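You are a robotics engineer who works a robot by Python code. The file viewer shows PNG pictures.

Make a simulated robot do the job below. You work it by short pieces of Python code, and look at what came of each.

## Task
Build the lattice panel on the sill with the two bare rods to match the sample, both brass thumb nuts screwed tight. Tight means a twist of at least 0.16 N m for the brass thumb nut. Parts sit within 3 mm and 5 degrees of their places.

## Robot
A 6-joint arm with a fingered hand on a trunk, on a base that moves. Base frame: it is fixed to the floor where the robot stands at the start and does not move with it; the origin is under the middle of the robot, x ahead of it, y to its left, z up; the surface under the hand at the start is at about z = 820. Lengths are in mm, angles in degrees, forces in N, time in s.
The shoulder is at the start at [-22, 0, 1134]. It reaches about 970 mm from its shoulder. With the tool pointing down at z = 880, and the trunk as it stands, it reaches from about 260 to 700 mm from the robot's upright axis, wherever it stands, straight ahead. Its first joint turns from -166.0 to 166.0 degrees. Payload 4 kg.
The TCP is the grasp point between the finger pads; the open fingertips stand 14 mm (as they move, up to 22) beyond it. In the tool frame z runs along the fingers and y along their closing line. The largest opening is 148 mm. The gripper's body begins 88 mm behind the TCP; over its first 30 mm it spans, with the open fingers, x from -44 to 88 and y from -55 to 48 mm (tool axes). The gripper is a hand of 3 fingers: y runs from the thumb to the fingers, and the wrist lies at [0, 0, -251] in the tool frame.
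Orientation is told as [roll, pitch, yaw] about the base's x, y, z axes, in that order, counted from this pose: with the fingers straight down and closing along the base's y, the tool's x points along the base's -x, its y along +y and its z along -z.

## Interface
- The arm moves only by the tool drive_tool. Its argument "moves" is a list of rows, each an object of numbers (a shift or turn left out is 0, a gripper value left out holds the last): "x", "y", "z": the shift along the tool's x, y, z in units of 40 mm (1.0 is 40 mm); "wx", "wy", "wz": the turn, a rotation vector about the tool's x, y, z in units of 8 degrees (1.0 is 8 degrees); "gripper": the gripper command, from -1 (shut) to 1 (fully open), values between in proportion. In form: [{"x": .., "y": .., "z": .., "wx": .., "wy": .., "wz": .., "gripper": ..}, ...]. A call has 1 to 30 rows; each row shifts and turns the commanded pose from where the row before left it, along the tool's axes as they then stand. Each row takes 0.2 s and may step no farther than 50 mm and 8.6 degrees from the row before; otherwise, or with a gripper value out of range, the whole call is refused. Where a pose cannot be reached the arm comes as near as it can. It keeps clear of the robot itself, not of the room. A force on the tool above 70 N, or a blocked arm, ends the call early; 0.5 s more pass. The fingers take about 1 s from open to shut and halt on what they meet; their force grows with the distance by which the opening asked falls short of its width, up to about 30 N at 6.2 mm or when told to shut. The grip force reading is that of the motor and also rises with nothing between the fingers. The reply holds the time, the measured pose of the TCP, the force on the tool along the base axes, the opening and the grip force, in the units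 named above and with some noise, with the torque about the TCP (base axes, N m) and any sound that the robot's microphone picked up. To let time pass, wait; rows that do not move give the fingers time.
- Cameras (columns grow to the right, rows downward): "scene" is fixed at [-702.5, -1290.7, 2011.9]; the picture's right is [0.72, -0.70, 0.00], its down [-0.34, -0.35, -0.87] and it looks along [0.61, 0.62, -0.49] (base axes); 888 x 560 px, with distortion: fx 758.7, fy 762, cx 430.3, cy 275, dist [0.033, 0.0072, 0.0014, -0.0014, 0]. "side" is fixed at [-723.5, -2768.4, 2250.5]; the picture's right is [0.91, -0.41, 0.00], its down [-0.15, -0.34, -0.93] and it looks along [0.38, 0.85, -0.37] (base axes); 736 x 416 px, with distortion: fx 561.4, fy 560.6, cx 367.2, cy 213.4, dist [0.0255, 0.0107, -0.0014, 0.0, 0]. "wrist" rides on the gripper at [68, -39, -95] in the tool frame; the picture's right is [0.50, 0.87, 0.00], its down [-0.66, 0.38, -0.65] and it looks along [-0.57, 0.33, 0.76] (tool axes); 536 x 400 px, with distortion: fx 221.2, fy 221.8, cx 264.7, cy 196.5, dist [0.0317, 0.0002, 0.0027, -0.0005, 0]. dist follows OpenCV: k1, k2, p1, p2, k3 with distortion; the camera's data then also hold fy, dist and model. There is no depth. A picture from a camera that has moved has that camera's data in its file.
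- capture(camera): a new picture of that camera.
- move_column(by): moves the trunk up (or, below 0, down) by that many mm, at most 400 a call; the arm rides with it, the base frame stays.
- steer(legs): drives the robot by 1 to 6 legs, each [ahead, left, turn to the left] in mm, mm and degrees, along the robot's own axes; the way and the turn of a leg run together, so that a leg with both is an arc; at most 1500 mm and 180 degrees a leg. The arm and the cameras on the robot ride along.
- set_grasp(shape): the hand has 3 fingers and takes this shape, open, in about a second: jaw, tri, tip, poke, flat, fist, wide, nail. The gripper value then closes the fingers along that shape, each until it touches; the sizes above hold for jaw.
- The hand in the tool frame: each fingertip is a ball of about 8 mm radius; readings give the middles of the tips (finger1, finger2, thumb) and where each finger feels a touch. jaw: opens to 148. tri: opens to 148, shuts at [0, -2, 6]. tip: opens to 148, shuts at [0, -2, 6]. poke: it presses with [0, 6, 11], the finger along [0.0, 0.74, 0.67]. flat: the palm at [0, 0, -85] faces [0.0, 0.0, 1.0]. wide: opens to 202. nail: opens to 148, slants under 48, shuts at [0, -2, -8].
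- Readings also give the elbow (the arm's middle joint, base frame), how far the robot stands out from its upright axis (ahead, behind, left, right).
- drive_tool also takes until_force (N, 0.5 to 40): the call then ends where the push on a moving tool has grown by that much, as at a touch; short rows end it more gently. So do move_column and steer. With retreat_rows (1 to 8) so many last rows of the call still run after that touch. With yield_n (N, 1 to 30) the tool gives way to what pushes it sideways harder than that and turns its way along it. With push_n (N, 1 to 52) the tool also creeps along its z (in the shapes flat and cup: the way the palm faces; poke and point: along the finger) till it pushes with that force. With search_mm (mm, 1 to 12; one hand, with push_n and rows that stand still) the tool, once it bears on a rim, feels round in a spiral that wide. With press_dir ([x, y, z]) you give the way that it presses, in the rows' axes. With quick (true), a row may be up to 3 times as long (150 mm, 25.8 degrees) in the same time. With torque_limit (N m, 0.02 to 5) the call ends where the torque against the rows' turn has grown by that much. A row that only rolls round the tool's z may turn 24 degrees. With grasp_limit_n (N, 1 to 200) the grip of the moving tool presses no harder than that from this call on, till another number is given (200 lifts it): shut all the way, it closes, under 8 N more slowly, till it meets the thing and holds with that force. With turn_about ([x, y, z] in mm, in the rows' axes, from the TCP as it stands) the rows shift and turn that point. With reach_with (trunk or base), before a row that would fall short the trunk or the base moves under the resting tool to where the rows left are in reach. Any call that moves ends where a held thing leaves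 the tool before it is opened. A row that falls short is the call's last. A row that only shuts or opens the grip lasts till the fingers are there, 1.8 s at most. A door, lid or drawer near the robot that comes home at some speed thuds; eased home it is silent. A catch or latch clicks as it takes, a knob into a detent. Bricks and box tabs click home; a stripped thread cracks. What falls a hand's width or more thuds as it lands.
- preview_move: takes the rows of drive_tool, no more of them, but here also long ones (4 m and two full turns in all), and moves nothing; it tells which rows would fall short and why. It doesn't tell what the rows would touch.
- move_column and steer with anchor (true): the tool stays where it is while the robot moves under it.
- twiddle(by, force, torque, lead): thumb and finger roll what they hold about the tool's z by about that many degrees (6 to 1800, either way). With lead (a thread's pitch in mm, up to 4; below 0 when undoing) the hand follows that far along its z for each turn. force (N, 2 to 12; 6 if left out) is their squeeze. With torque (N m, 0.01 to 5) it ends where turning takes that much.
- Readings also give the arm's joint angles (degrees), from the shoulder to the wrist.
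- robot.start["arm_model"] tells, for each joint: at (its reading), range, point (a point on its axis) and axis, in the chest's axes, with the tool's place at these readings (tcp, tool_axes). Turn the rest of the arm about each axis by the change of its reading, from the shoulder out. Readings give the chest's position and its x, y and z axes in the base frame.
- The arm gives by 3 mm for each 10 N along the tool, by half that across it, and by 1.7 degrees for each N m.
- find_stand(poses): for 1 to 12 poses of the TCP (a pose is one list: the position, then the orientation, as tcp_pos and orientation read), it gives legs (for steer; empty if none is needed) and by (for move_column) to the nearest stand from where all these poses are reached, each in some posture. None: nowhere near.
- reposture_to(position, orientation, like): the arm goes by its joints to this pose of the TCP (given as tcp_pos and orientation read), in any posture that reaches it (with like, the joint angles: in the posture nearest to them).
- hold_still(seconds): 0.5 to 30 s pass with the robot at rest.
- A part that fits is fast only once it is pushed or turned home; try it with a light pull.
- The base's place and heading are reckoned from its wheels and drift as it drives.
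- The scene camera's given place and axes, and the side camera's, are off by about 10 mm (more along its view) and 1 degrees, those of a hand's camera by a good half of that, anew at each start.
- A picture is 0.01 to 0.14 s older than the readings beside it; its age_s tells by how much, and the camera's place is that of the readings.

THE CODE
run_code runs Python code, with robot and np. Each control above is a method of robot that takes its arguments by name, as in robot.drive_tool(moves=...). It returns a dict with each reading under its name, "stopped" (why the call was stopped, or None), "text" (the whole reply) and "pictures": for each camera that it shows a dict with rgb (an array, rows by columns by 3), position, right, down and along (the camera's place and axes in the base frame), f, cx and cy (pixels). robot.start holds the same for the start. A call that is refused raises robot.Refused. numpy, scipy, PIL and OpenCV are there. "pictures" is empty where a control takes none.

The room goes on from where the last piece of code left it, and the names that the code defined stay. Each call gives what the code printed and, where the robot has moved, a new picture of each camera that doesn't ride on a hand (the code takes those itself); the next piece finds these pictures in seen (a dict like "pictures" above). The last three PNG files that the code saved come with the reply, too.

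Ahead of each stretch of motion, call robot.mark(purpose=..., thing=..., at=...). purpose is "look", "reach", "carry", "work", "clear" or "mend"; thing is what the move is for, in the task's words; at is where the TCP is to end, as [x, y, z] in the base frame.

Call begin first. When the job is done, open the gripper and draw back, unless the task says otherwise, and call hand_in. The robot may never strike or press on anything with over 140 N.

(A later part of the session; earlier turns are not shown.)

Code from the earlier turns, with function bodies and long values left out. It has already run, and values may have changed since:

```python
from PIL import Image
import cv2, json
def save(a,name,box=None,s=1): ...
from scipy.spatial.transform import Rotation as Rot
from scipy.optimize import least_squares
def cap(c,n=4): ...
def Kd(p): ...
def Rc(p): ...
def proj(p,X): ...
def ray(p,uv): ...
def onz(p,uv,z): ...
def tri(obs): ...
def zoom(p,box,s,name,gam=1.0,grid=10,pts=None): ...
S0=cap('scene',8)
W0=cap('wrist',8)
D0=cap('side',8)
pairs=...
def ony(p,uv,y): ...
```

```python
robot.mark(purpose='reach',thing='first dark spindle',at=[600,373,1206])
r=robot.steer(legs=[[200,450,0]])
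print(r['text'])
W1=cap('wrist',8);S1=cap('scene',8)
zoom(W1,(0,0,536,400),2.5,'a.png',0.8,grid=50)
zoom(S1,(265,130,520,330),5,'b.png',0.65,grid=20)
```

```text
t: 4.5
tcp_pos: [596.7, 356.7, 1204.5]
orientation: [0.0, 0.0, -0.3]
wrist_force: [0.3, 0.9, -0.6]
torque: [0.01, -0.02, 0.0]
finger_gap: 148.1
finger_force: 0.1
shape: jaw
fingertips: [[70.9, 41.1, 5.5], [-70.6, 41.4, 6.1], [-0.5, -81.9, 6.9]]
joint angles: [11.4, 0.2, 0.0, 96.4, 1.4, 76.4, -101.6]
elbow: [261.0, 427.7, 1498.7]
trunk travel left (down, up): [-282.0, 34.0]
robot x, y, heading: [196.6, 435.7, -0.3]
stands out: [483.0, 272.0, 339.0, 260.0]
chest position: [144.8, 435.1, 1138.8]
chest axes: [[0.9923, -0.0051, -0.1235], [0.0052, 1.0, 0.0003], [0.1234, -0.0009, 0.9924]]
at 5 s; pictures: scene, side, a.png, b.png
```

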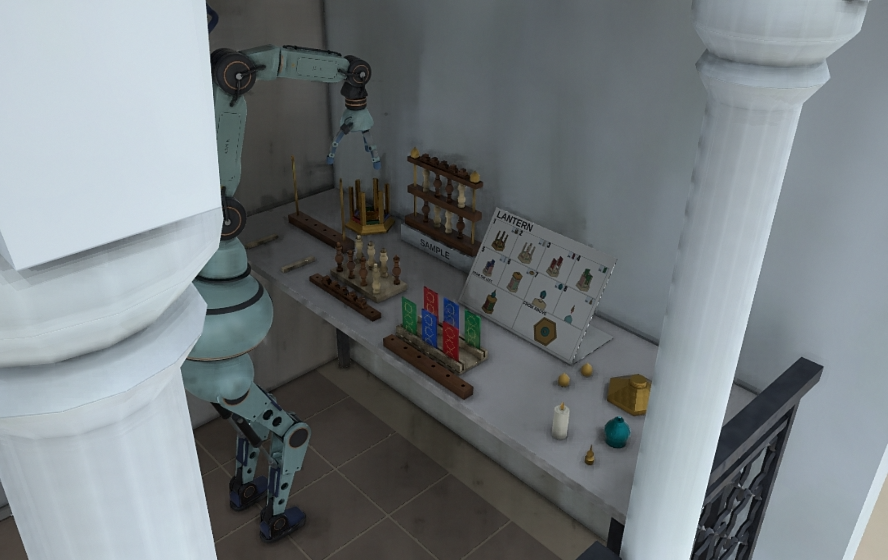

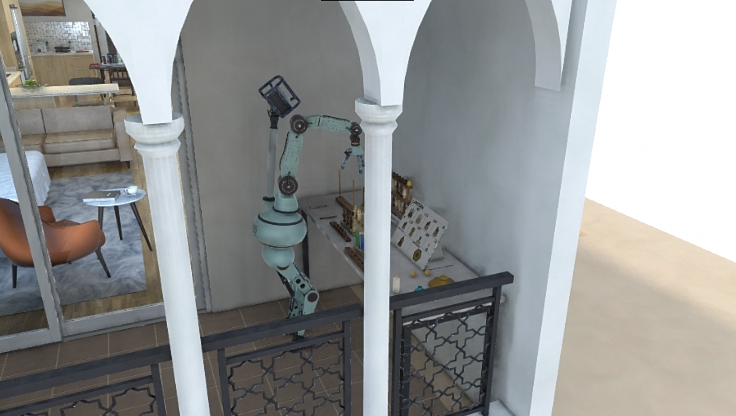

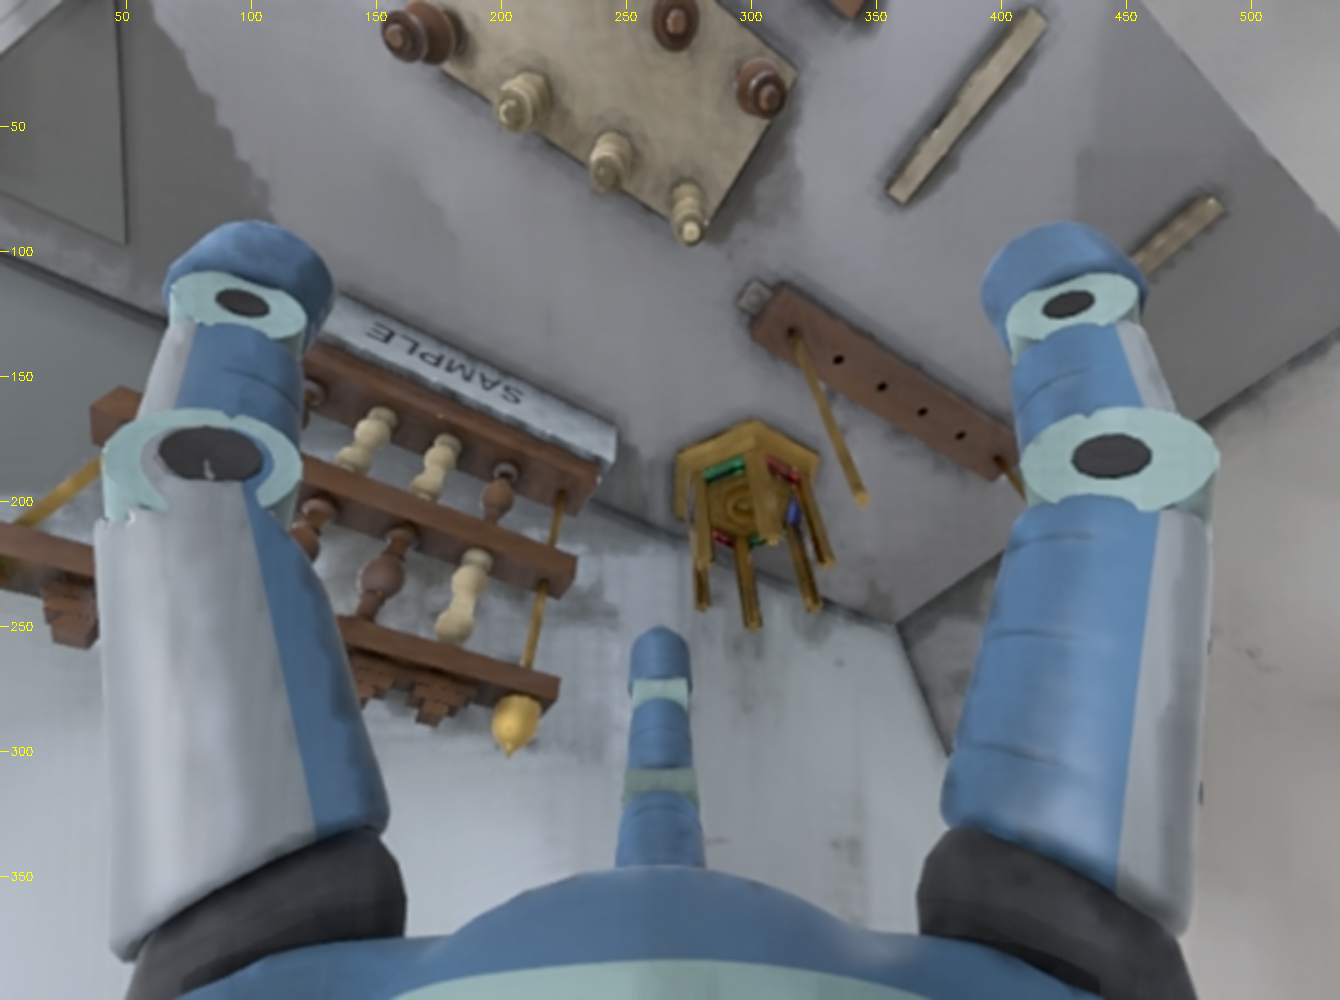

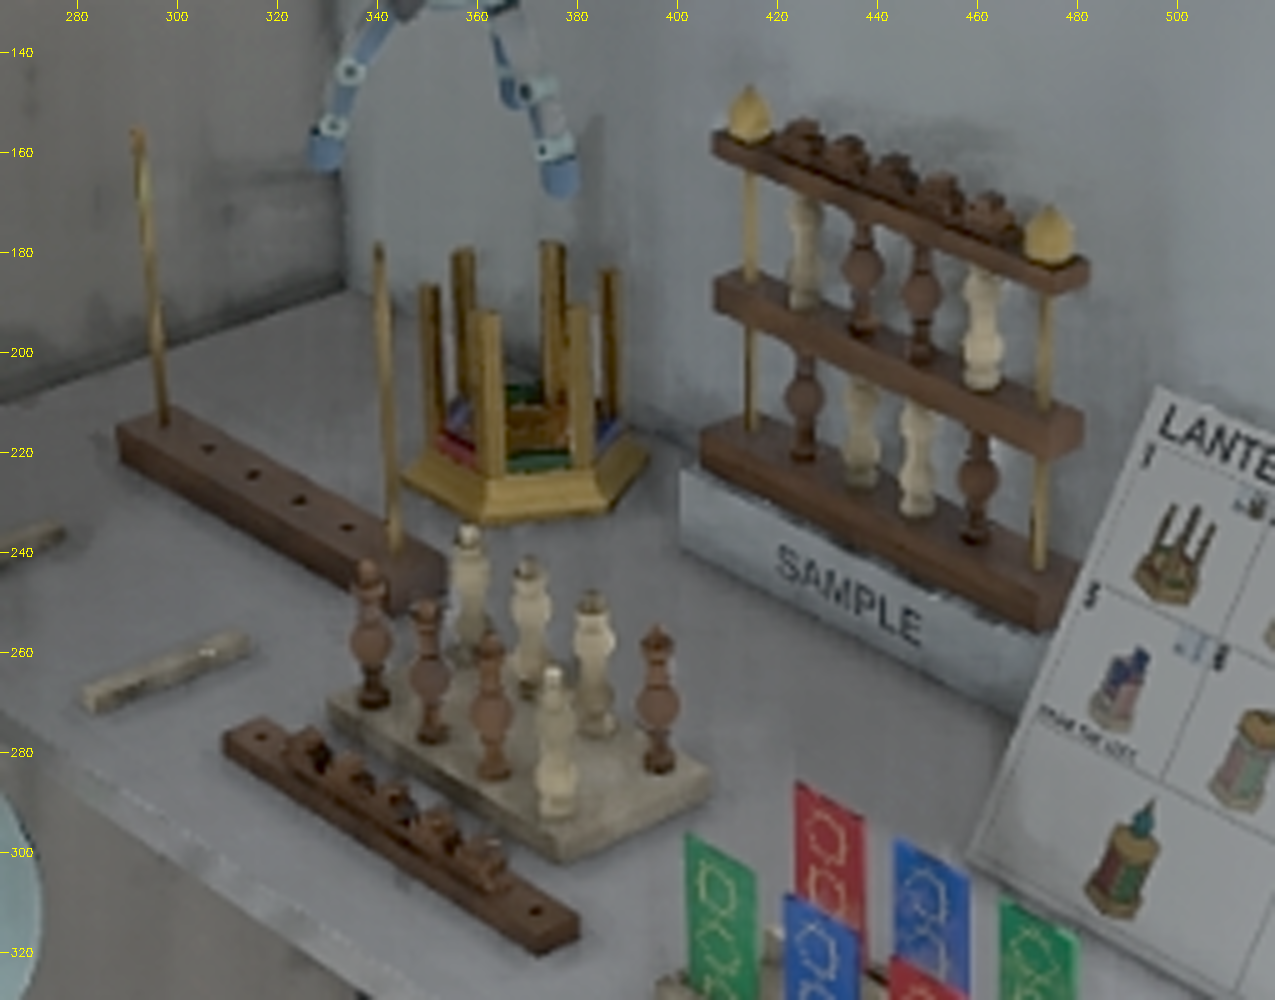

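```python
zoom(W1,(285,100,425,215),8,'a.png',0.8)
zoom(W1,(145,0,325,105),7,'b.png',0.8)
zoom(W1,(110,110,260,310),6,'c.png',0.8)
```

```text
at 5 s; pictures: a.png, b.png, c.png
```

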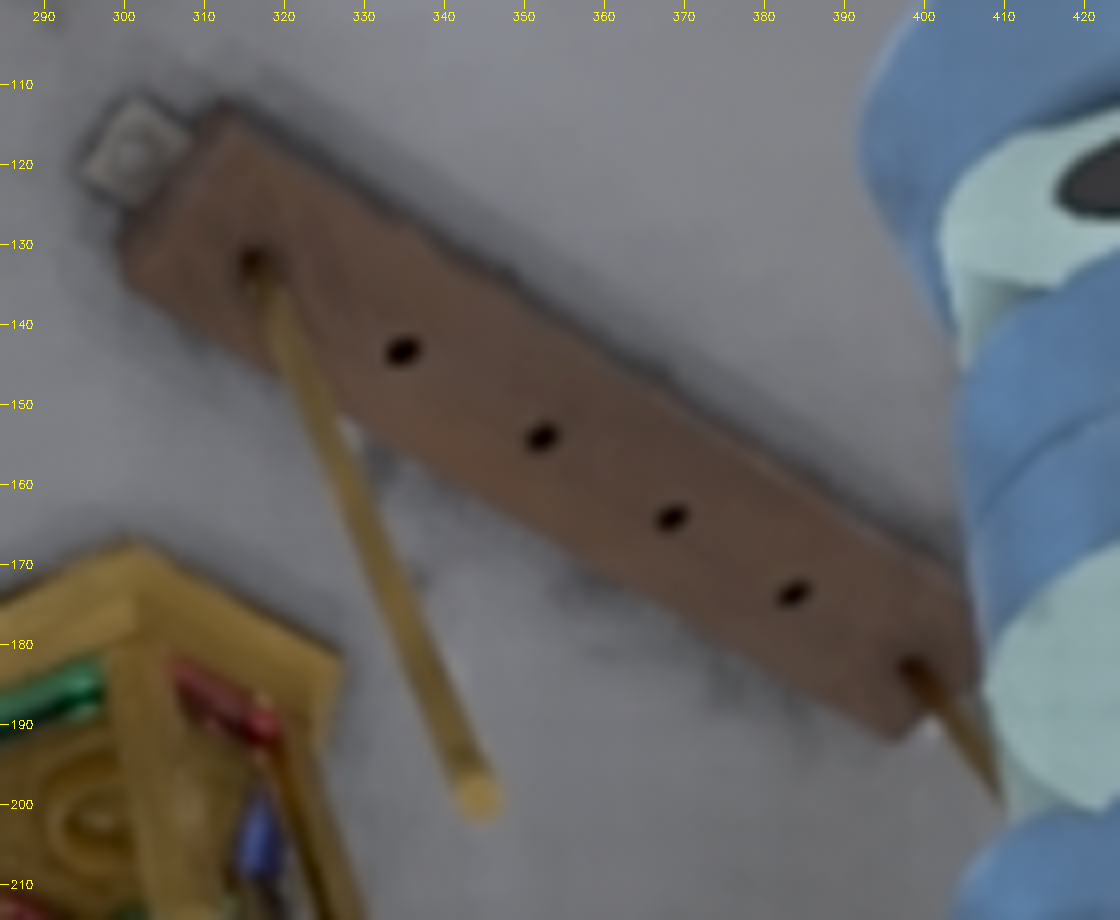

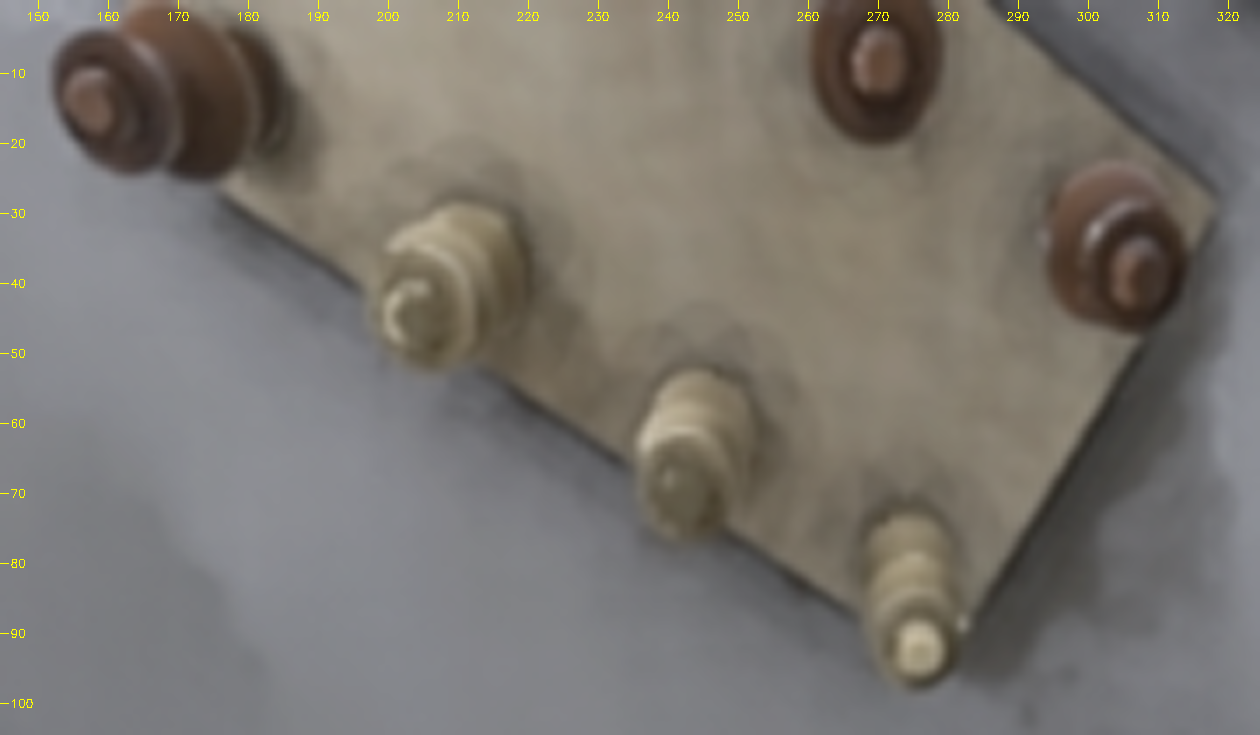

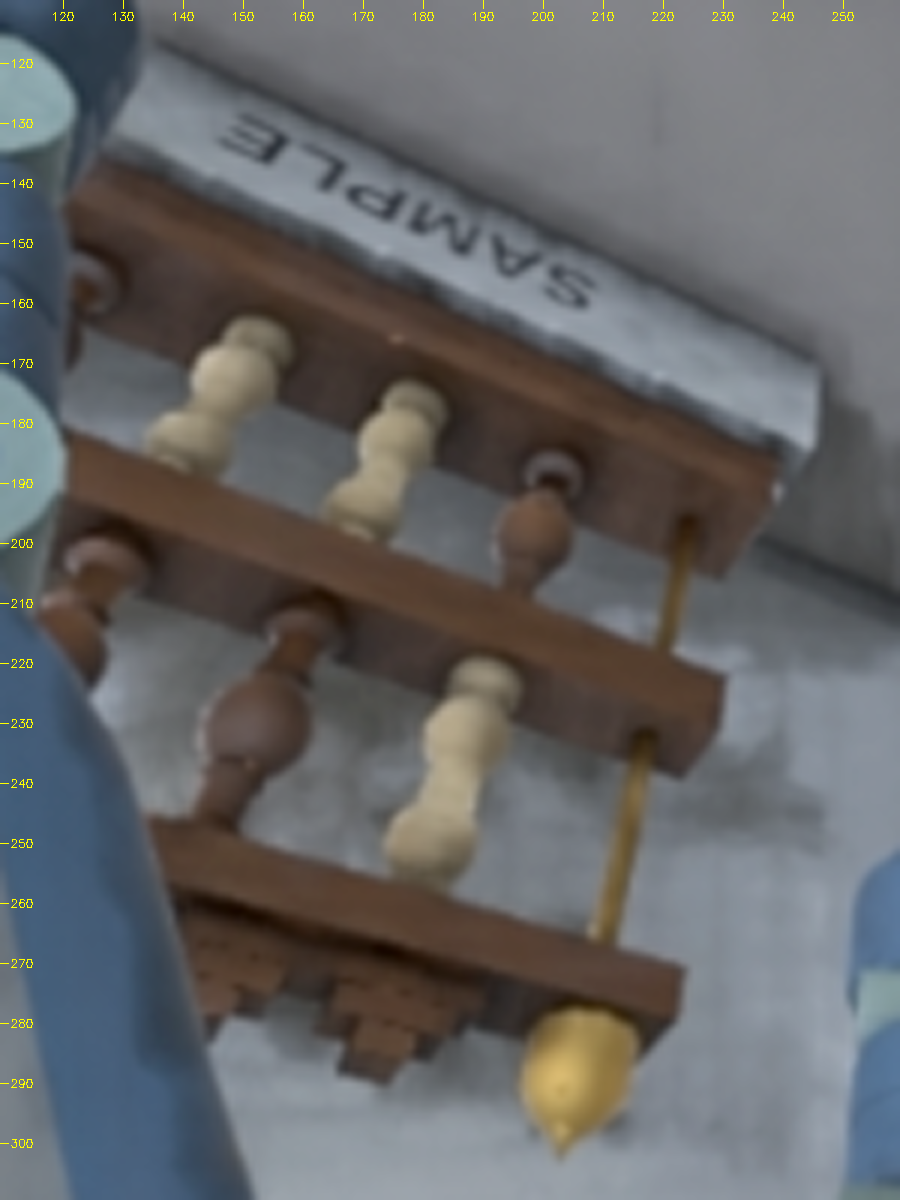

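```python
def blob(p,uv,rad=4,dark=True):
    g=p['rgb'].astype(float).sum(2)
    u,v=uv
    for it in range(3):
        x0,y0=int(round(u)),int(round(v)); R=int(rad)+2
        ys,xs=np.mgrid[max(0,y0-R):min(g.shape[0],y0+R+1),max(0,x0-R):min(g.shape[1],x0+R+1)]
        pa=g[ys,xs]; d=np.hypot(xs-u,ys-v)
        bg=np.median(pa[(d>rad)&(d<rad+2)])
        w=(bg-pa) if dark else (pa-bg)
        w=np.where(d<=rad,w,0); w=np.clip(w-0.25*w.max(),0,None)
        u,v=(w*xs).sum()/w.sum(),(w*ys).sum()/w.sum()
    return (round(u,2),round(v,2))
V={'S':dict(p=S1,kind='scene',stand=1),'W0':dict(p=W0,kind='wrist',stand=0),'W1':dict(p=W1,kind='wrist',stand=1)}
O={k:{} for k in V}
def add(v,name,uv,s=0.5): O[v][name]=(np.array(uv,float),s)
for k,(a,b) in pairs.items():
    if k.startswith('nut'): s=1
    else: s=0.6
    add('S',k,a,s);add('W0',k,b,s)
for k in ['toprail_holeR','mid1','mid2','mid3','mid4','mid5']:
    add('S',k,blob(S1,O['S'][k][0],2.5),0.25)
for n,a,b in zip(['h1','h2','h3','h4'],[(306,219.2),(315.2,224.4),(324.5,229.7),(334,235)],[(383.7,173.6),(368.5,164),(352.3,154),(334.9,143.3)]):
    add('S',n,blob(S1,a,2.5),0.25); add('W1',n,blob(W1,b,3.5),0.2)
add('S','rodL_base',(297.3,214.5),0.6);add('W1','rodL_base',(398.6,183),0.6)
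add('W1','rodR_base',(316.2,132),0.6)
add('S','rodR_top',(340.3,178.3),0.6);add('W1','rodR_top',(344.4,199.5),0.5)
add('S','rodL_top',(292,155.8),0.6)
for n,uv in {'sp_backR_top':(156.5,14.3),'sp_back3':(202.8,45),'sp_back2':(241.5,70.5),'sp_back1':(276,92.7),'sp_f2':(270.3,8.8),'sp_f1':(307,39.8)}.items(): add('W1',n,uv,0.7)
add('S','smp_nutL',(414.6,146.8),0.6);add('W1','smp_nutL',(203,302),0.6)
add('S','smp_rodL',(414.6,215.3),0.6);add('W1','smp_rodL',(224.3,196.2),0.6);add('W0','smp_rodL',(317.2,281),0.6)
add('S','smp_c1',(400.7,223.7),0.6);add('W1','smp_c1',(245.3,184.3),0.6);add('W0','smp_c1',(328.5,270.5),0.6)
add('S','smp_c2',(400.7,239),0.6);add('W1','smp_c2',(246.2,170.5),0.6);add('W0','smp_c2',(325.5,256.5),0.8)
add('S','smp_topL',(407,160),0.7);add('W1','smp_topL',(223.5,271),0.6);add('W0','smp_topL',(339,347.5),0.6)
add('S','smp_midL',(407.3,191.5),0.7);add('W1','smp_midL',(230.3,222.3),0.6);add('W0','smp_midL',(329,306.7),0.6)
add('S','rackFL',(330,270.5),0.8);add('W1','rackFL',(318.3,28.7),0.8)
add('S','corner',(333.7,187),0.8);add('W1','corner',(358.5,249),1)
def camfix(v,wc,sc_,st):
    d=V[v];p=d['p'];R=Rc(p);pos=np.array(p['position'],float)
    c=wc if d['kind']=='wrist' else sc_
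    pos=pos+R.T@c[:3]; R=Rot.from_rotvec(np.radians(c[3:])).as_matrix()@R
    if d['kind']=='wrist' and d['stand'] in st:
        s=st[d['stand']];Q=Rot.from_euler('z',s[2],degrees=True).as_matrix();o=np.array([500,300,0.])
        pos=Q@(pos-o)+o+np.array([s[0],s[1],s[3]]); R=R@Q.T
    if 'dv' in d:
        pos=pos+d['dv'][:3]; R=R@Rot.from_rotvec(np.radians(d['dv'][3:])).as_matrix().T
    q=dict(p);q['position']=pos;q['right'],q['down'],q['along']=R
    return q
def fproj(p,X):
    Xc=(np.atleast_2d(X)-p['position'])@Rc(p).T
    x,y=Xc[:,0]/Xc[:,2],Xc[:,1]/Xc[:,2];k1,k2,p1,p2,k3=p['dist'];r2=x*x+y*y
    f=1+k1*r2+k2*r2*r2
    return np.c_[p['f']*(x*f+2*p1*x*y+p2*(r2+2*x*x))+p['cx'],p['fy']*(y*f+p1*(r2+2*y*y)+2*p2*x*y)+p['cy']]
PT={};WC=np.zeros(6);SC=np.zeros(6);ST={0:np.zeros(4)}
def cons(P):
    r=[]
    def line(ns,s):
        ns=[n for n in ns]
        A=np.array([P[n] for n in ns])
        r.extend(((A[2:]-2*A[1:-1]+A[:-2])/s).ravel()); r.append((A[0,2]-A[-1,2])/s)
    line(['h1','h2','h3','h4'],0.1)
    r.extend((P['rodL_base']+P['rodR_base']-P['h1']-P['h4'])/0.2)
    r.extend(np.cross(P['rodL_base']-P['rodR_base'],(P['h1']-P['h4'])/156)/0.2)
    line(['mid2','mid3','mid4','mid5'],0.2)
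    r.append((np.linalg.norm(P['mid2']-P['mid5'])-np.linalg.norm(P['h1']-P['h4']))/0.2)
    for a in 'LR': r.extend((P['rod%s_top'%a]-P['rod%s_base'%a])[:2]/0.2)
    r.append((P['rodL_top'][2]-P['rodR_top'][2])/0.2)
    sp=[n for n in P if n.startswith('sp_')]
    z=np.array([P[n][2] for n in sp]); r.extend((z-z.mean())/0.3)
    return np.array(r)
def BA(verbose=True,perview=True):
    global WC,SC
    names=sorted({n for v in O for n in O[v]})
    for n in names:
        if n not in PT:
            ob=[(camfix(v,WC,SC,ST),O[v][n][0]) for v in O if n in O[v]]
            PT[n]=tri(ob)[0] if len(ob)>1 else onz(ob[0][0],ob[0][1],1100 if 'top' in n else 850)[0]
    sk=sorted(ST);wv=[v for v in V if V[v]['kind']=='wrist']
    x0=np.r_[WC,SC,np.ravel([ST[k] for k in sk]),np.ravel([V[v].get('dv',np.zeros(6)) for v in wv]),np.ravel([PT[n] for n in names])]
    def unpack(x):
        i=12;st={}
        for k in sk: st[k]=x[i:i+4];i+=4
        for v in wv: V[v]['dv']=x[i:i+6];i+=6
        return x[:6],x[6:12],st,dict(zip(names,x[i:].reshape(-1,3)))
    def res(x,show=False):
        wc,sc_,st,P=unpack(x)
        r=[wc/np.r_[[4]*3,[0.5]*3],sc_/np.r_[10,10,15,[0.8]*3]]+[st[k]/np.array([15,15,0.7,1.5]) for k in sk]+[V[v]['dv']/np.r_[[0.25]*3,[0.05]*3] for v in wv]
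        for v in O:
            ns=list(O[v])
            if not ns: continue
            e=fproj(camfix(v,wc,sc_,st),np.array([P[n] for n in ns]))-np.array([O[v][n][0] for n in ns])
            s=np.array([O[v][n][1] for n in ns])[:,None]
            if show: print(v,'rms %.2f'%np.sqrt((e**2).mean()),{n:e[i].round(1).tolist() for i,n in enumerate(ns) if np.abs(e[i]/s[i]).max()>2})
            r.append((e/s).ravel())
        r.append(cons(P))
        return np.concatenate(r)
    s=least_squares(res,x0,loss='soft_l1',f_scale=2,x_scale='jac',max_nfev=40)
    WC,SC,st,P=unpack(s.x);ST.update(st);PT.update(P)
    C=np.linalg.pinv(s.jac.T@s.jac);sd=np.sqrt(np.diag(C))
    if verbose:
        res(s.x,True);print('WC',WC,sd[:6]);print('SC',SC);print('ST',ST)
        sp=sd[-3*len(names):].reshape(-1,3)
        for i,n in enumerate(names): print(n,P[n].round(1),sp[i].round(1))
BA()
```

```text
S rms 0.20 {}
W0 rms 0.43 {'sp_f1': [1.0, 1.7]}
W1 rms 0.15 {}
WC [-1.56  1.12 -4.39 -0.06 -0.39  0.02] [4.03 3.95 4.8  0.19 0.23 0.26]
SC [-4.    2.07 19.68  0.25 -0.05  0.44]
ST {0: array([2.15, 3.06, 0.02, 0.05])}
corner [923.1 924.4 835. ] [15.9 21.3 14.7]
h1 [653.7 728.3 854.6] [5.6 6.4 6.6]
h2 [652.7 675.2 854.6] [5.5 6.1 6.6]
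h3 [651.8 622.2 854.6] [5.3 5.7 6.6]
h4 [650.8 569.1 854.6] [5.2 5.4 6.6]
mid1 [399.7  -6.6 844.8] [4.8 5.1 6.4]
mid2 [397.5 -60.7 845. ] [4.8 5.2 6.2]
mid3 [ 396.9 -113.8  845. ] [4.9 5.4 6.2]
mid4 [ 396.4 -166.8  844.9] [5.  5.6 6.2]
mid5 [ 395.8 -219.9  844.9] [5.1 5.9 6.2]
nut1 [ 604.5 -421.6  832.7] [6.  7.5 7. ]
nut2 [ 680.3 -436.4  832.6] [6.4 7.7 7.1]
rackFL [511.  411.4 838.1] [4.8 4.9 7. ]
rodL_base [654.6 781.1 854.6] [5.8 6.9 6.6]
rodL_top [ 654.6  781.1 1072.4] [5.8 6.9 5.3]
rodR_base [649.9 516.3 854.7] [5.1 5.1 6.6]
rodR_top [ 649.9  516.3 1072.4] [5.1 5.1 5.3]
smp_c1 [834.1 440.3 880.1] [6.3 5.4 6.9]
smp_c2 [831.6 438.3 825. ] [6.3 5.5 7.3]
smp_midL [851.  423.  998.3] [6.4 5.3 6.1]
smp_nutL [ 868.1  406.1 1152. ] [7.1 5.1 5.4]
smp_rodL [863.6 403.7 915. ] [6.4 5.3 6.6]
smp_topL [ 851.1  424.6 1105.4] [6.4 5.2 5.5]
sp_back1 [608.6 384.5 936.6] [4.8 4.7 5.7]
sp_back2 [607.8 325.  936.6] [4.7 4.5 5.7]
sp_back3 [607.3 266.1 936.7] [4.6 4.4 5.7]
sp_backR_top [606.3 205.7 936.6] [4.6 4.4 5.7]
sp_f1 [531.3 385.3 936.6] [4.6 4.6 5.7]
sp_f2 [529.1 326.7 936.6] [4.5 4.4 5.7]
sp_f3 [529.  266.1 936.6] [4.7 4.6 5.7]
sp_frontR_top [528.8 210.4 936.6] [4.6 4.5 5.7]
toprail_holeR [455.3 143.  836.1] [4.9 5.1 6.7]
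at 5 s; pictures: none, as the robot has not moved
```

```python
ps=[robot.capture(camera='wrist') for i in range(10)]
print(ps[0]['text']); print(ps[0]['taken'])
A=np.array([np.r_[q['pictures']['wrist']['position'],q['pictures']['wrist']['right']*57.3,q['pictures']['wrist']['along']*57.3] for q in ps]);print(A.std(0)); print(A[:3])
R0=np.diag([-1.,1,-1])
def RT(rpy): return Rot.from_euler('xyz',rpy,degrees=True).as_matrix()@R0
def RPY(R): return Rot.from_matrix(R@R0).as_euler('xyz',degrees=True)
for rr,p in [(robot.start,W0),(r,W1)]:
    R=RT(rr['orientation']); print(R.T@(p['position']-rr['tcp_pos'])); print((Rc(p)@R).round(4).tolist())
```

```text
taken

[0. 0. 0. 0. 0. 0. 0. 0. 0.]
[[ 529.3   318.6  1300.3   -28.42   49.76   -0.05   32.53   18.54  -43.38]
 [ 529.3   318.6  1300.3   -28.42   49.76   -0.05   32.53   18.54  -43.38]
 [ 529.3   318.6  1300.3   -28.42   49.76   -0.05   32.53   18.54  -43.38]]
[ 66.23 -39.53 -94.68]
[[0.5002, 0.8659, -0.0003], [-0.6564, 0.3789, -0.6523], [-0.5648, 0.3264, 0.758]]
[ 67.2  -38.45 -95.8 ]
[[0.5004, 0.8658, 0.0008], [-0.6551, 0.3793, -0.6534], [-0.5661, 0.3265, 0.757]]
at 5 s; pictures: none, as the robot has not moved
```

```python
from scipy.spatial.transform import Slerp
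LOG=[]
cur={'p':np.array(r['tcp_pos'],float),'R':RT(r['orientation']),'g':1.0,'r':r}
def g_of(gap): return float(np.clip(gap/74.-1,-1,1))
def mkrows(way,step=35,astep=7.5,p0=None,R_0=None,g0=None,ease=True):
    """way: list of (pos, rpy|R|None, g|None)"""
    p=cur['p'].copy() if p0 is None else np.array(p0,float); R=cur['R'].copy() if R_0 is None else R_0; g=cur['g'] if g0 is None else g0
    rows=[]
    for wi,w in enumerate(way):
        P=np.array(w[0],float); Q=R if w[1] is None else (np.array(w[1]) if np.ndim(w[1])==2 else RT(w[1])); G=g if w[2] is None else w[2]
        st=w[3] if len(w)>3 else step
        rv=Rot.from_matrix(R.T@Q).as_rotvec()
        n=max(1,int(np.ceil(max(np.linalg.norm(P-p)/st,np.degrees(np.linalg.norm(rv))/astep))))
        pa,Ra,ga=p.copy(),R.copy(),g
        for i in range(1,n+1):
            t=i/n; pn=pa+(P-pa)*t; Rn=Ra@Rot.from_rotvec(rv*t).as_matrix()
            d=R.T@(pn-p)/40; wv=np.degrees(Rot.from_matrix(R.T@Rn).as_rotvec())/8
            row=dict(x=float(d[0]),y=float(d[1]),z=float(d[2]),wx=float(wv[0]),wy=float(wv[1]),wz=float(wv[2]))
            if w[2] is not None: row['gripper']=float(ga+(G-ga)*t)
            rows.append(row); p,R=pn,Rn
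        g=G
    return rows,p,R,g
def short(r):
    print('t',r['t'],'tcp',r['tcp_pos'],r['orientation'],'F',r['wrist_force'],'T',r['torque'],'gap',r['finger_gap'],r['finger_force'],'stop:',r['stopped'])
    std=('t:','tcp_pos','orientation','wrist_force','torque:','finger_gap','finger_force','shape','fingertips','joint angles','elbow','trunk travel','robot x','stands out','chest')
    ex=[l for l in r['text'].split('\n') if not l.startswith(std)]
    if ex: print('   ',ex)
def sync(r):
    cur['p']=np.array(r['tcp_pos'],float);cur['R']=RT(r['orientation']);cur['r']=r
def go(way,step=35,extra=0,**kw):
    rows,p,R,g=mkrows(way,step)
    rows+= [dict(x=0.0) for i in range(extra)]
    r=robot.drive_tool(moves=rows,**kw); LOG.append(r)
    cur['g']=g;cur['r']=r
    if r['stopped'] or kw.get('push_n') or kw.get('yield_n'): sync(r)
    else: cur['p'],cur['R']=p,R
    short(r); return r
def prev(way):
    rows=mkrows(way,step=200,astep=40)[0]
    print(robot.preview_move(moves=rows)['text'])
def wview(name,stand=None,n=6):
    p=cap('wrist',n); V[name]=dict(p=p,kind='wrist',stand=STAND if stand is None else stand,r=cur['r']);O[name]={}
    return p
def cam(v): return camfix(v,WC,SC,ST)
STAND=1
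robot.mark(purpose='reach',thing='light spindle',at=[608,384,1080])
r=go([([606,380,1085],[0,0,-30],g_of(80))])
print(r['text'])
W2=wview('W2')
zoom(W2,(0,0,536,400),2.5,'a.png',0.8,grid=50,pts=fproj(cam('W2'),np.array(list(PT.values()))))
```

```text
t 5.8 tcp [606.4, 381.5, 1085.7] [0.2, 0.1, -30.3] F [-0.1, 0.0, -0.1] T [0.0, -0.01, 0.01] gap 94.9 0.0 stop: None
    ["joints allow a turn about the tool's z of: [240.0, -100.0]"]
t: 5.8
tcp_pos: [606.4, 381.5, 1085.7]
orientation: [0.2, 0.1, -30.3]
wrist_force: [-0.1, 0.0, -0.1]
torque: [0.0, -0.01, 0.01]
finger_gap: 94.9
finger_force: 0.0
shape: jaw
fingertips: [[43.7, 24.6, 6.5], [-44.6, 25.6, 6.2], [0.5, -55.8, 6.1]]
joint angles: [7.5, 6.2, 0.0, 109.1, 1.4, 57.7, -68.3]
elbow: [297.4, 425.4, 1488.7]
joints allow a turn about the tool's z of: [240.0, -100.0]
trunk travel left (down, up): [-282.0, 34.0]
robot x, y, heading: [196.7, 435.9, -0.3]
stands out: [488.0, 272.0, 340.0, 260.0]
chest position: [145.1, 435.6, 1138.8]
chest axes: [[0.9923, -0.0052, -0.1235], [0.0052, 1.0, 0.0], [0.1235, -0.0007, 0.9923]]
at 6 s; pictures: scene, side, a.png
```

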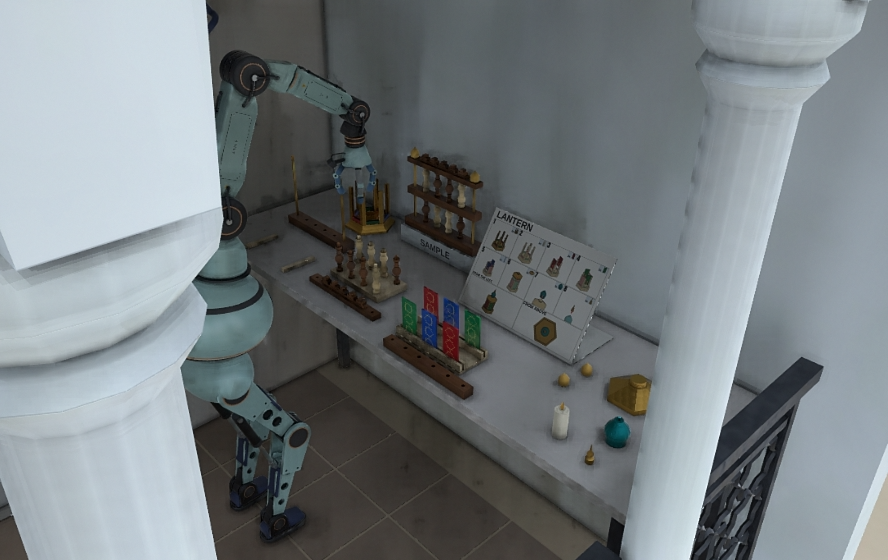

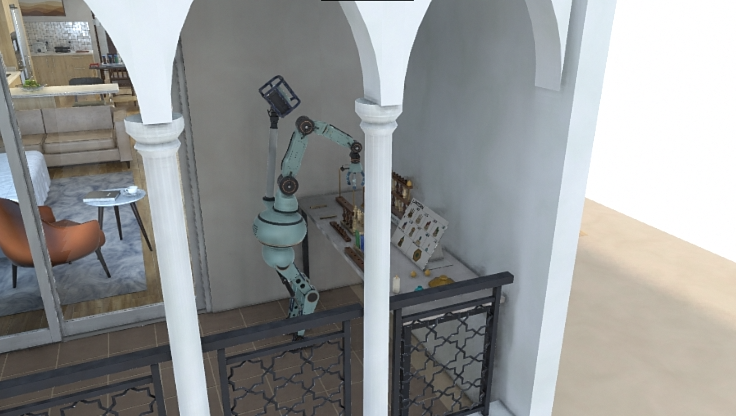

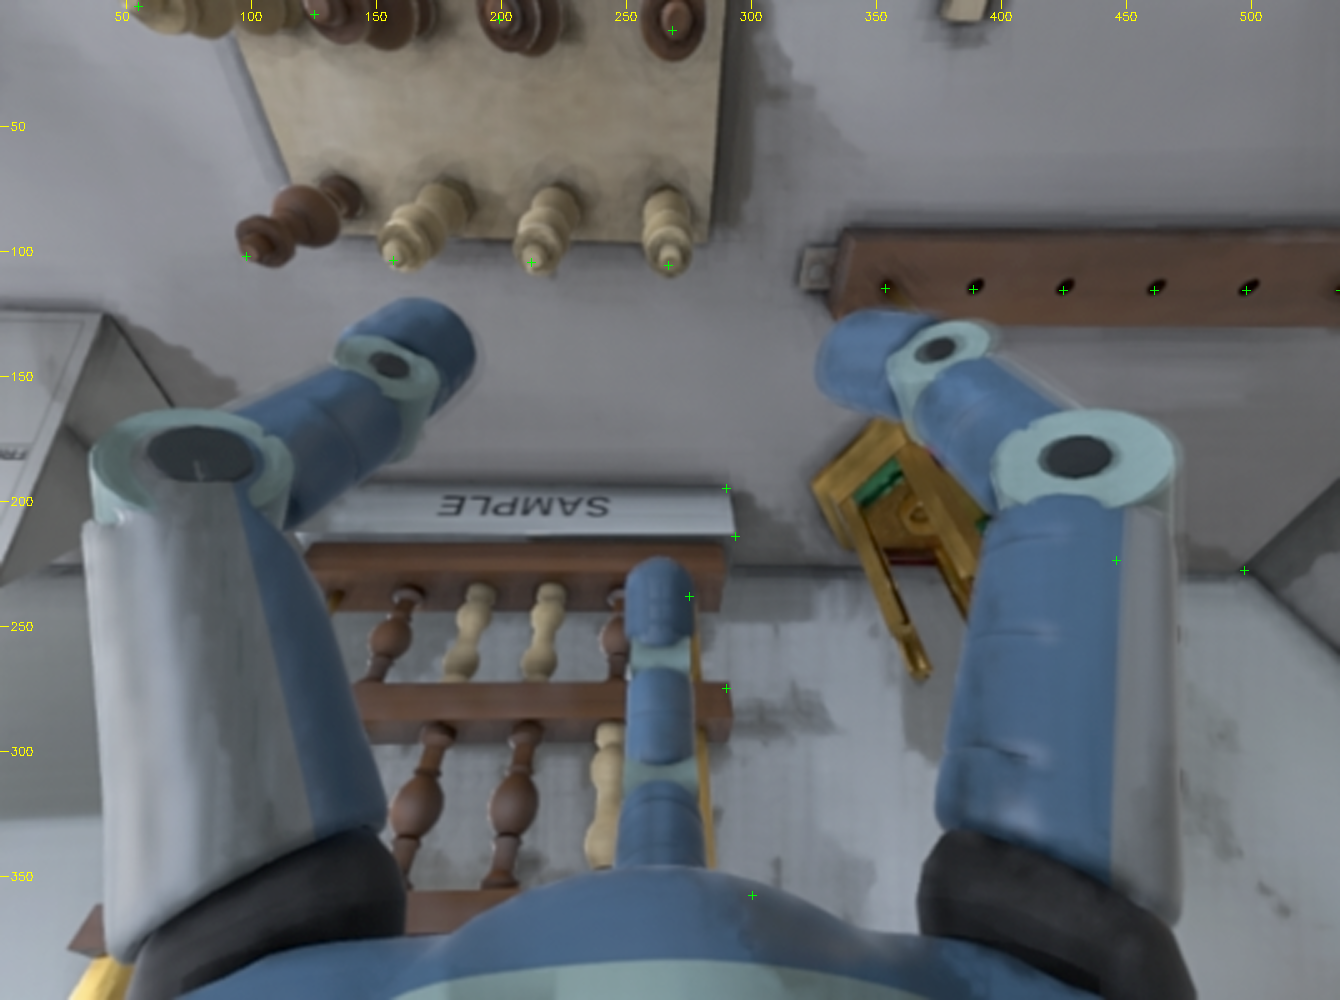

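```python
import time
pold=W2['position']
W2=wview('W2');print(pold,W2['position'])
zoom(W2,(85,0,295,120),6,'a.png',0.8)
zoom(W2,(310,80,536,150),6,'b.png',0.7)
zoom(W2,(130,185,310,375),6,'c.png',0.7)
```

```text
[ 527.63  381.12 1181.7 ] [ 527.7  381.1 1181.7]
at 6 s; pictures: a.png, b.png, c.png
```

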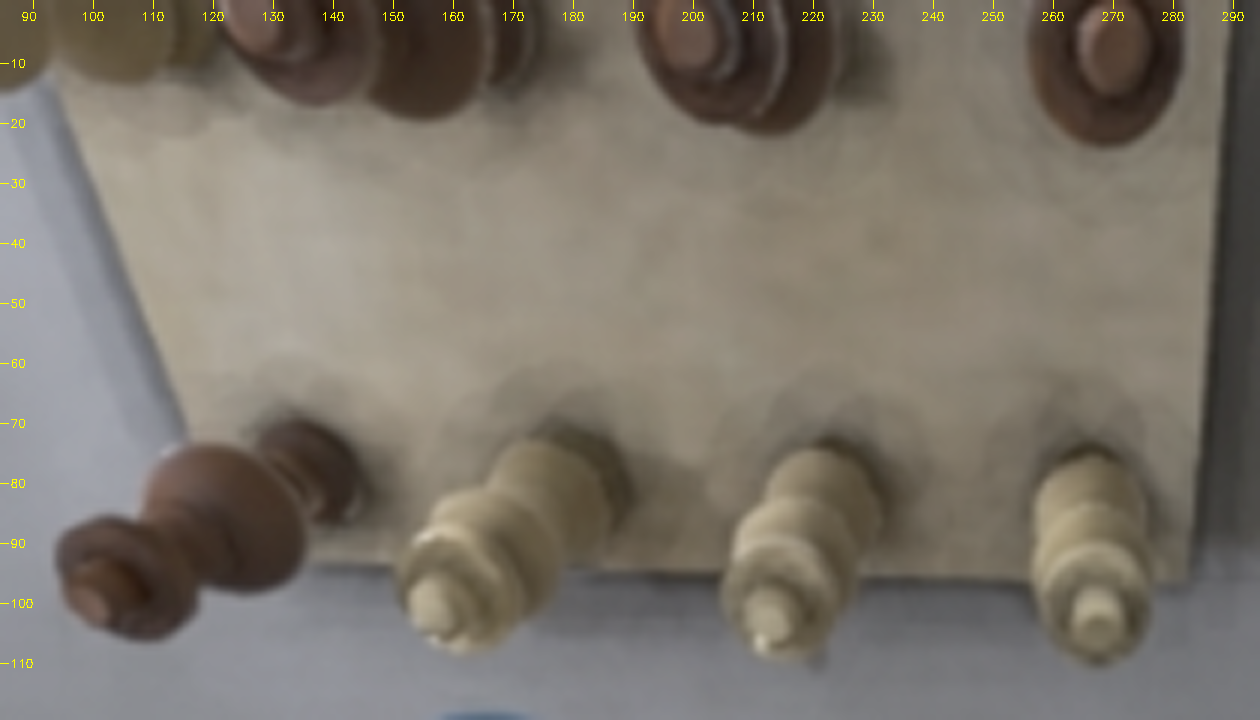

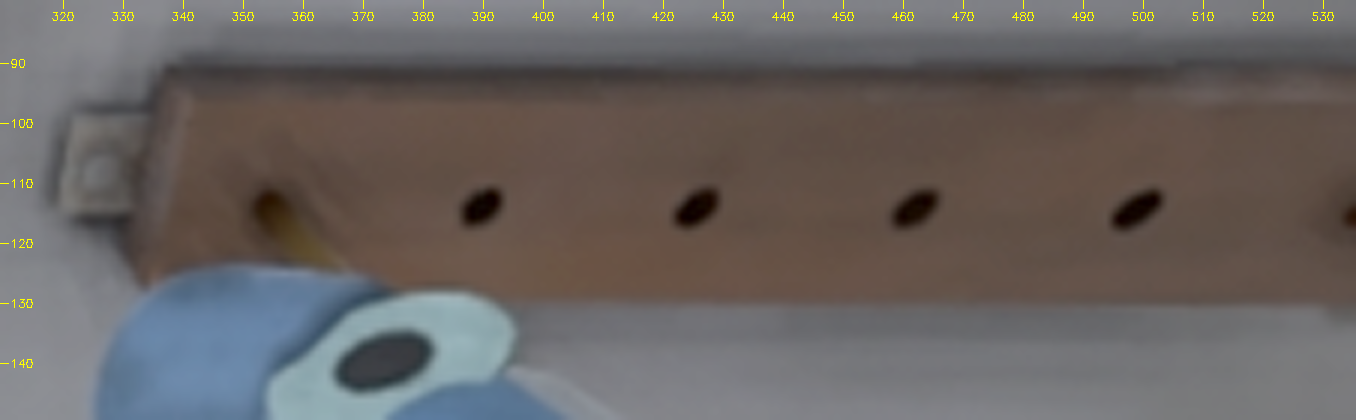

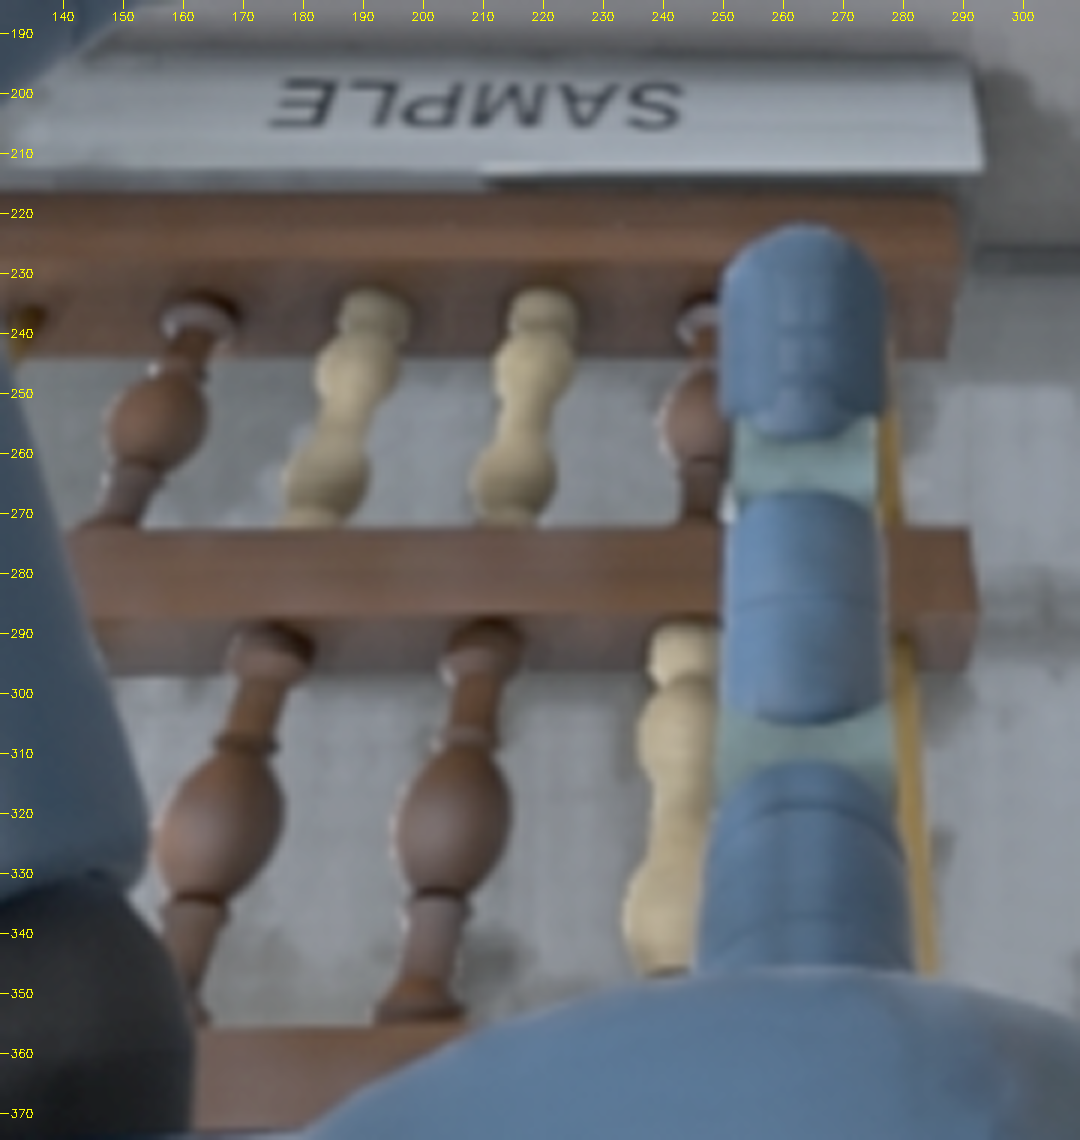

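```python
for n,uv in zip(['h4','h3','h2','h1'],[(389.7,113.9),(425.5,114),(462,114.2),(499,114.4)]): add('W2',n,blob(W2,uv,5.5),0.2)
add('W2','rodR_base',(354.3,113.8),0.6)
for n,uv in {'sp_backR_top':(99.3,100.3),'sp_back3':(155.7,101.8),'sp_back2':(212.3,103.3),'sp_back1':(267.3,104.3),'sp_f1':(270.3,7.5),'sp_f2':(198,6)}.items(): add('W2',n,uv,0.6)
add('W2','smp_c1',(293.3,212.7),0.6);add('W2','smp_c2',(290.8,195),0.7);add('W2','smp_midL',(290.7,272.8),0.5)
BA()
c=cam('W2')
def onx(p,uv,x):
    r=ray(p,uv); t=(x-p['position'][0])/r[:,0]
    return p['position']+r*t[:,None]
xs=PT['smp_rodL'][0]
print('dark',onx(c,[(203.5,295),(216.5,295),(204.5,302),(213,302),(202,308),(213.5,308),(195.5,321),(214.5,321),(197.5,336),(208,336),(197,344),(206.5,344),(192,352),(207.5,352)],xs))
print('light',onx(c,[(214,238),(225.5,238),(212,247),(225,247),(213,255),(221.5,255),(208,264),(222,264)],xs))
print('front',onx(c,[(200,217),(200,228),(200,272.3),(200,286.7),(200,355.6)],xs-15))
```

```text
S rms 0.21 {}
W0 rms 0.48 {'rodR_base': [-0.6, -1.2], 'sp_f1': [1.7, 1.6]}
W1 rms 0.26 {}
W2 rms 0.26 {}
WC [ 1.09 -0.21 -1.41 -0.   -0.37  0.04] [1.49 2.77 3.28 0.15 0.2  0.23]
SC [-3.59  4.32 10.21  0.29 -0.03  0.46]
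ST {0: array([ 1.44,  0.81,  0.05, -0.34])}
corner [928.3 935.4 826.4] [14.4 20.3 13.9]
h1 [654.7 734.5 848.2] [2.2 2.7 4.7]
h2 [653.7 681.1 848.2] [2.1 2.4 4.7]
h3 [652.8 627.7 848.2] [1.9 2.1 4.7]
h4 [651.9 574.3 848.2] [1.8 1.9 4.7]
mid1 [399.4  -5.5 838.9] [2.9 2.9 4.9]
mid2 [397.3 -59.8 839.1] [2.9 2.7 4.7]
mid3 [ 396.7 -113.2  839.1] [3.1 2.9 4.7]
mid4 [ 396.2 -166.7  839.1] [3.3 3.  4.7]
mid5 [ 395.7 -220.1  839. ] [3.5 3.2 4.7]
nut1 [ 605.7 -422.9  826.7] [4.7 4.1 5.6]
nut2 [ 682.1 -437.7  826.5] [5.1 4.2 5.6]
rackFL [510.9 414.9 832.2] [1.8 2.1 5.4]
rodL_base [655.6 787.8 848.2] [2.4 3.  4.7]
rodL_top [ 655.6  787.8 1067.4] [2.5 3.  4.3]
rodR_base [651.  521.  848.2] [1.6 1.8 4.7]
rodR_top [ 651.   521.  1067.4] [1.6 1.8 4.3]
smp_c1 [834.9 443.  875.1] [2.7 2.1 4.9]
smp_c2 [834.6 442.8 819. ] [2.9 2.2 5.3]
smp_midL [853.4 427.2 992.1] [2.8 1.9 4.5]
smp_nutL [ 870.   409.5 1148.3] [4.6 2.4 4.6]
smp_rodL [865.7 407.2 909.8] [3.2 2.4 5.1]
smp_topL [ 852.8  428.2 1101.4] [3.4 2.4 4.5]
sp_back1 [609.2 387.8 931.7] [1.4 1.4 4.2]
sp_back2 [608.4 327.8 931.7] [1.4 1.3 4.2]
sp_back3 [607.5 267.9 931.8] [1.5 1.4 4.2]
sp_backR_top [606.8 208.4 931.6] [1.6 1.5 4.2]
sp_f1 [530.3 389.2 931.6] [1.5 1.4 4.2]
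sp_f2 [529.5 328.6 931.7] [1.5 1.4 4.2]
sp_f3 [529.  268.3 931.7] [2.1 2.2 4.2]
sp_frontR_top [528.8 212.4 931.7] [2.2 2.2 4.2]
toprail_holeR [455.2 145.1 830.1] [2.8 3.2 5.1]
dark [[ 865.68  291.02 1019.86]
 [ 865.68  310.94 1020.19]
 [ 865.68  294.67 1030.36]
 [ 865.68  307.38 1030.57]
 [ 865.68  292.76 1038.86]
 [ 865.68  309.6  1039.15]
 [ 865.68  287.35 1056.1 ]
 [ 865.68  314.01 1056.59]
 [ 865.68  294.37 1074.47]
 [ 865.68  308.41 1074.74]
 [ 865.68  295.81 1083.53]
 [ 865.68  308.21 1083.77]
 [ 865.68  291.46 1092.02]
 [ 865.68  311.21 1092.43]]
light [[865.68 288.75 910.59]
 [865.68 310.77 910.84]
 [865.68 288.53 931.36]
 [865.68 312.48 931.65]
 [865.68 293.3  948.61]
 [865.68 308.45 948.8 ]
 [865.68 287.8  966.56]
 [865.68 311.87 966.89]]
front [[ 850.68  256.    869.22]
 [ 850.68  262.19  898.29]
 [ 850.68  282.07  990.78]
 [ 850.68  287.2  1014.44]
 [ 850.68  306.01 1099.82]]
at 6 s; pictures: none, as the robot has not moved
```

```python
CP=np.array([67.8,-39.1,-95.3]); 
_a=np.array([-0.5655,0.3265,0.7574]);_a/=np.linalg.norm(_a);_r=np.array([0.5,0.866025,0]);_r-=_a*(_r@_a);_r/=np.linalg.norm(_r);CR=np.array([_r,np.cross(_a,_r),_a])
for v in ['W2']:
    rr=V[v]['r'];R=RT(rr['orientation']);p=V[v]['p'];print(R.T@(p['position']-rr['tcp_pos']),(Rc(p)@R).round(4).tolist())
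def toolcam(p):
    q=dict(p);q['position']=CP+CR.T@WC[:3];R=Rot.from_rotvec(np.radians(WC[3:])).as_matrix()@CR;q['right'],q['down'],q['along']=R;return q
def sph(c,X,r,n=40):
    X=np.array(X,float);d=X-c['position'];L=np.linalg.norm(d);d/=L;a=np.cross(d,[0.3,0.2,1]);a/=np.linalg.norm(a);b=np.cross(d,a)
    t=np.linspace(0,2*np.pi,n,endpoint=False)[:,None]
    return fproj(c,X-d*r*r/L+r*np.sqrt(1-r*r/L/L)*(np.cos(t)*a+np.sin(t)*b))
def zoomd(p,box,s,name,dots,gam=0.75,grid=10):
    zoom(p,box,s,name,gam,grid)
    im=np.array(Image.open(name))
    for u,v in dots:
        if np.isfinite(u) and abs(u)<3000 and abs(v)<3000: cv2.circle(im,(int(round((u-box[0]+.5)*s)),int(round((v-box[1]+.5)*s))),1,(255,0,0),-1)
    Image.fromarray(im).save(name)
tc=toolcam(W1)
def tips(rad,z=6): return [[rad*np.cos(np.radians(a)),rad*np.sin(np.radians(a)),z] for a in (30,150,-90)]
zoomd(W1,(50,70,490,300),3,'a.png',np.vstack([sph(tc,X,8) for X in tips(82)]),grid=20)
zoomd(W2,(110,90,420,280),4,'b.png',np.vstack([sph(tc,X,8) for X in tips(48)]),grid=20)
n=np.array([0.5,-0.866,0]);e=np.array([0.866,0.5,0])
for uv in [(444,182),(427,121),(431,182),(374,140),(425,345)]:
    d=ray(tc,uv)[0];t=(10-n@tc['position'])/(n@d);X=tc['position']+t*d;print(uv,'r',X@e,'z',X[2])
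```

```text
[ 67.91 -39.72 -96.02] [[0.5038, 0.8639, -0.0015], [-0.6547, 0.3807, -0.653], [-0.5635, 0.3299, 0.7574]]
(444, 182) r 65.61202970557171 z -45.85744656179255
(427, 121) r 76.29662008766155 z -15.989411102712054
(431, 182) r 63.227719139028956 z -44.2847937613068
(374, 140) r 58.74681859426445 z -13.263174683122529
(425, 345) r 42.59494371610404 z -81.82638612554594
at 6 s; pictures: a.png, b.png
```

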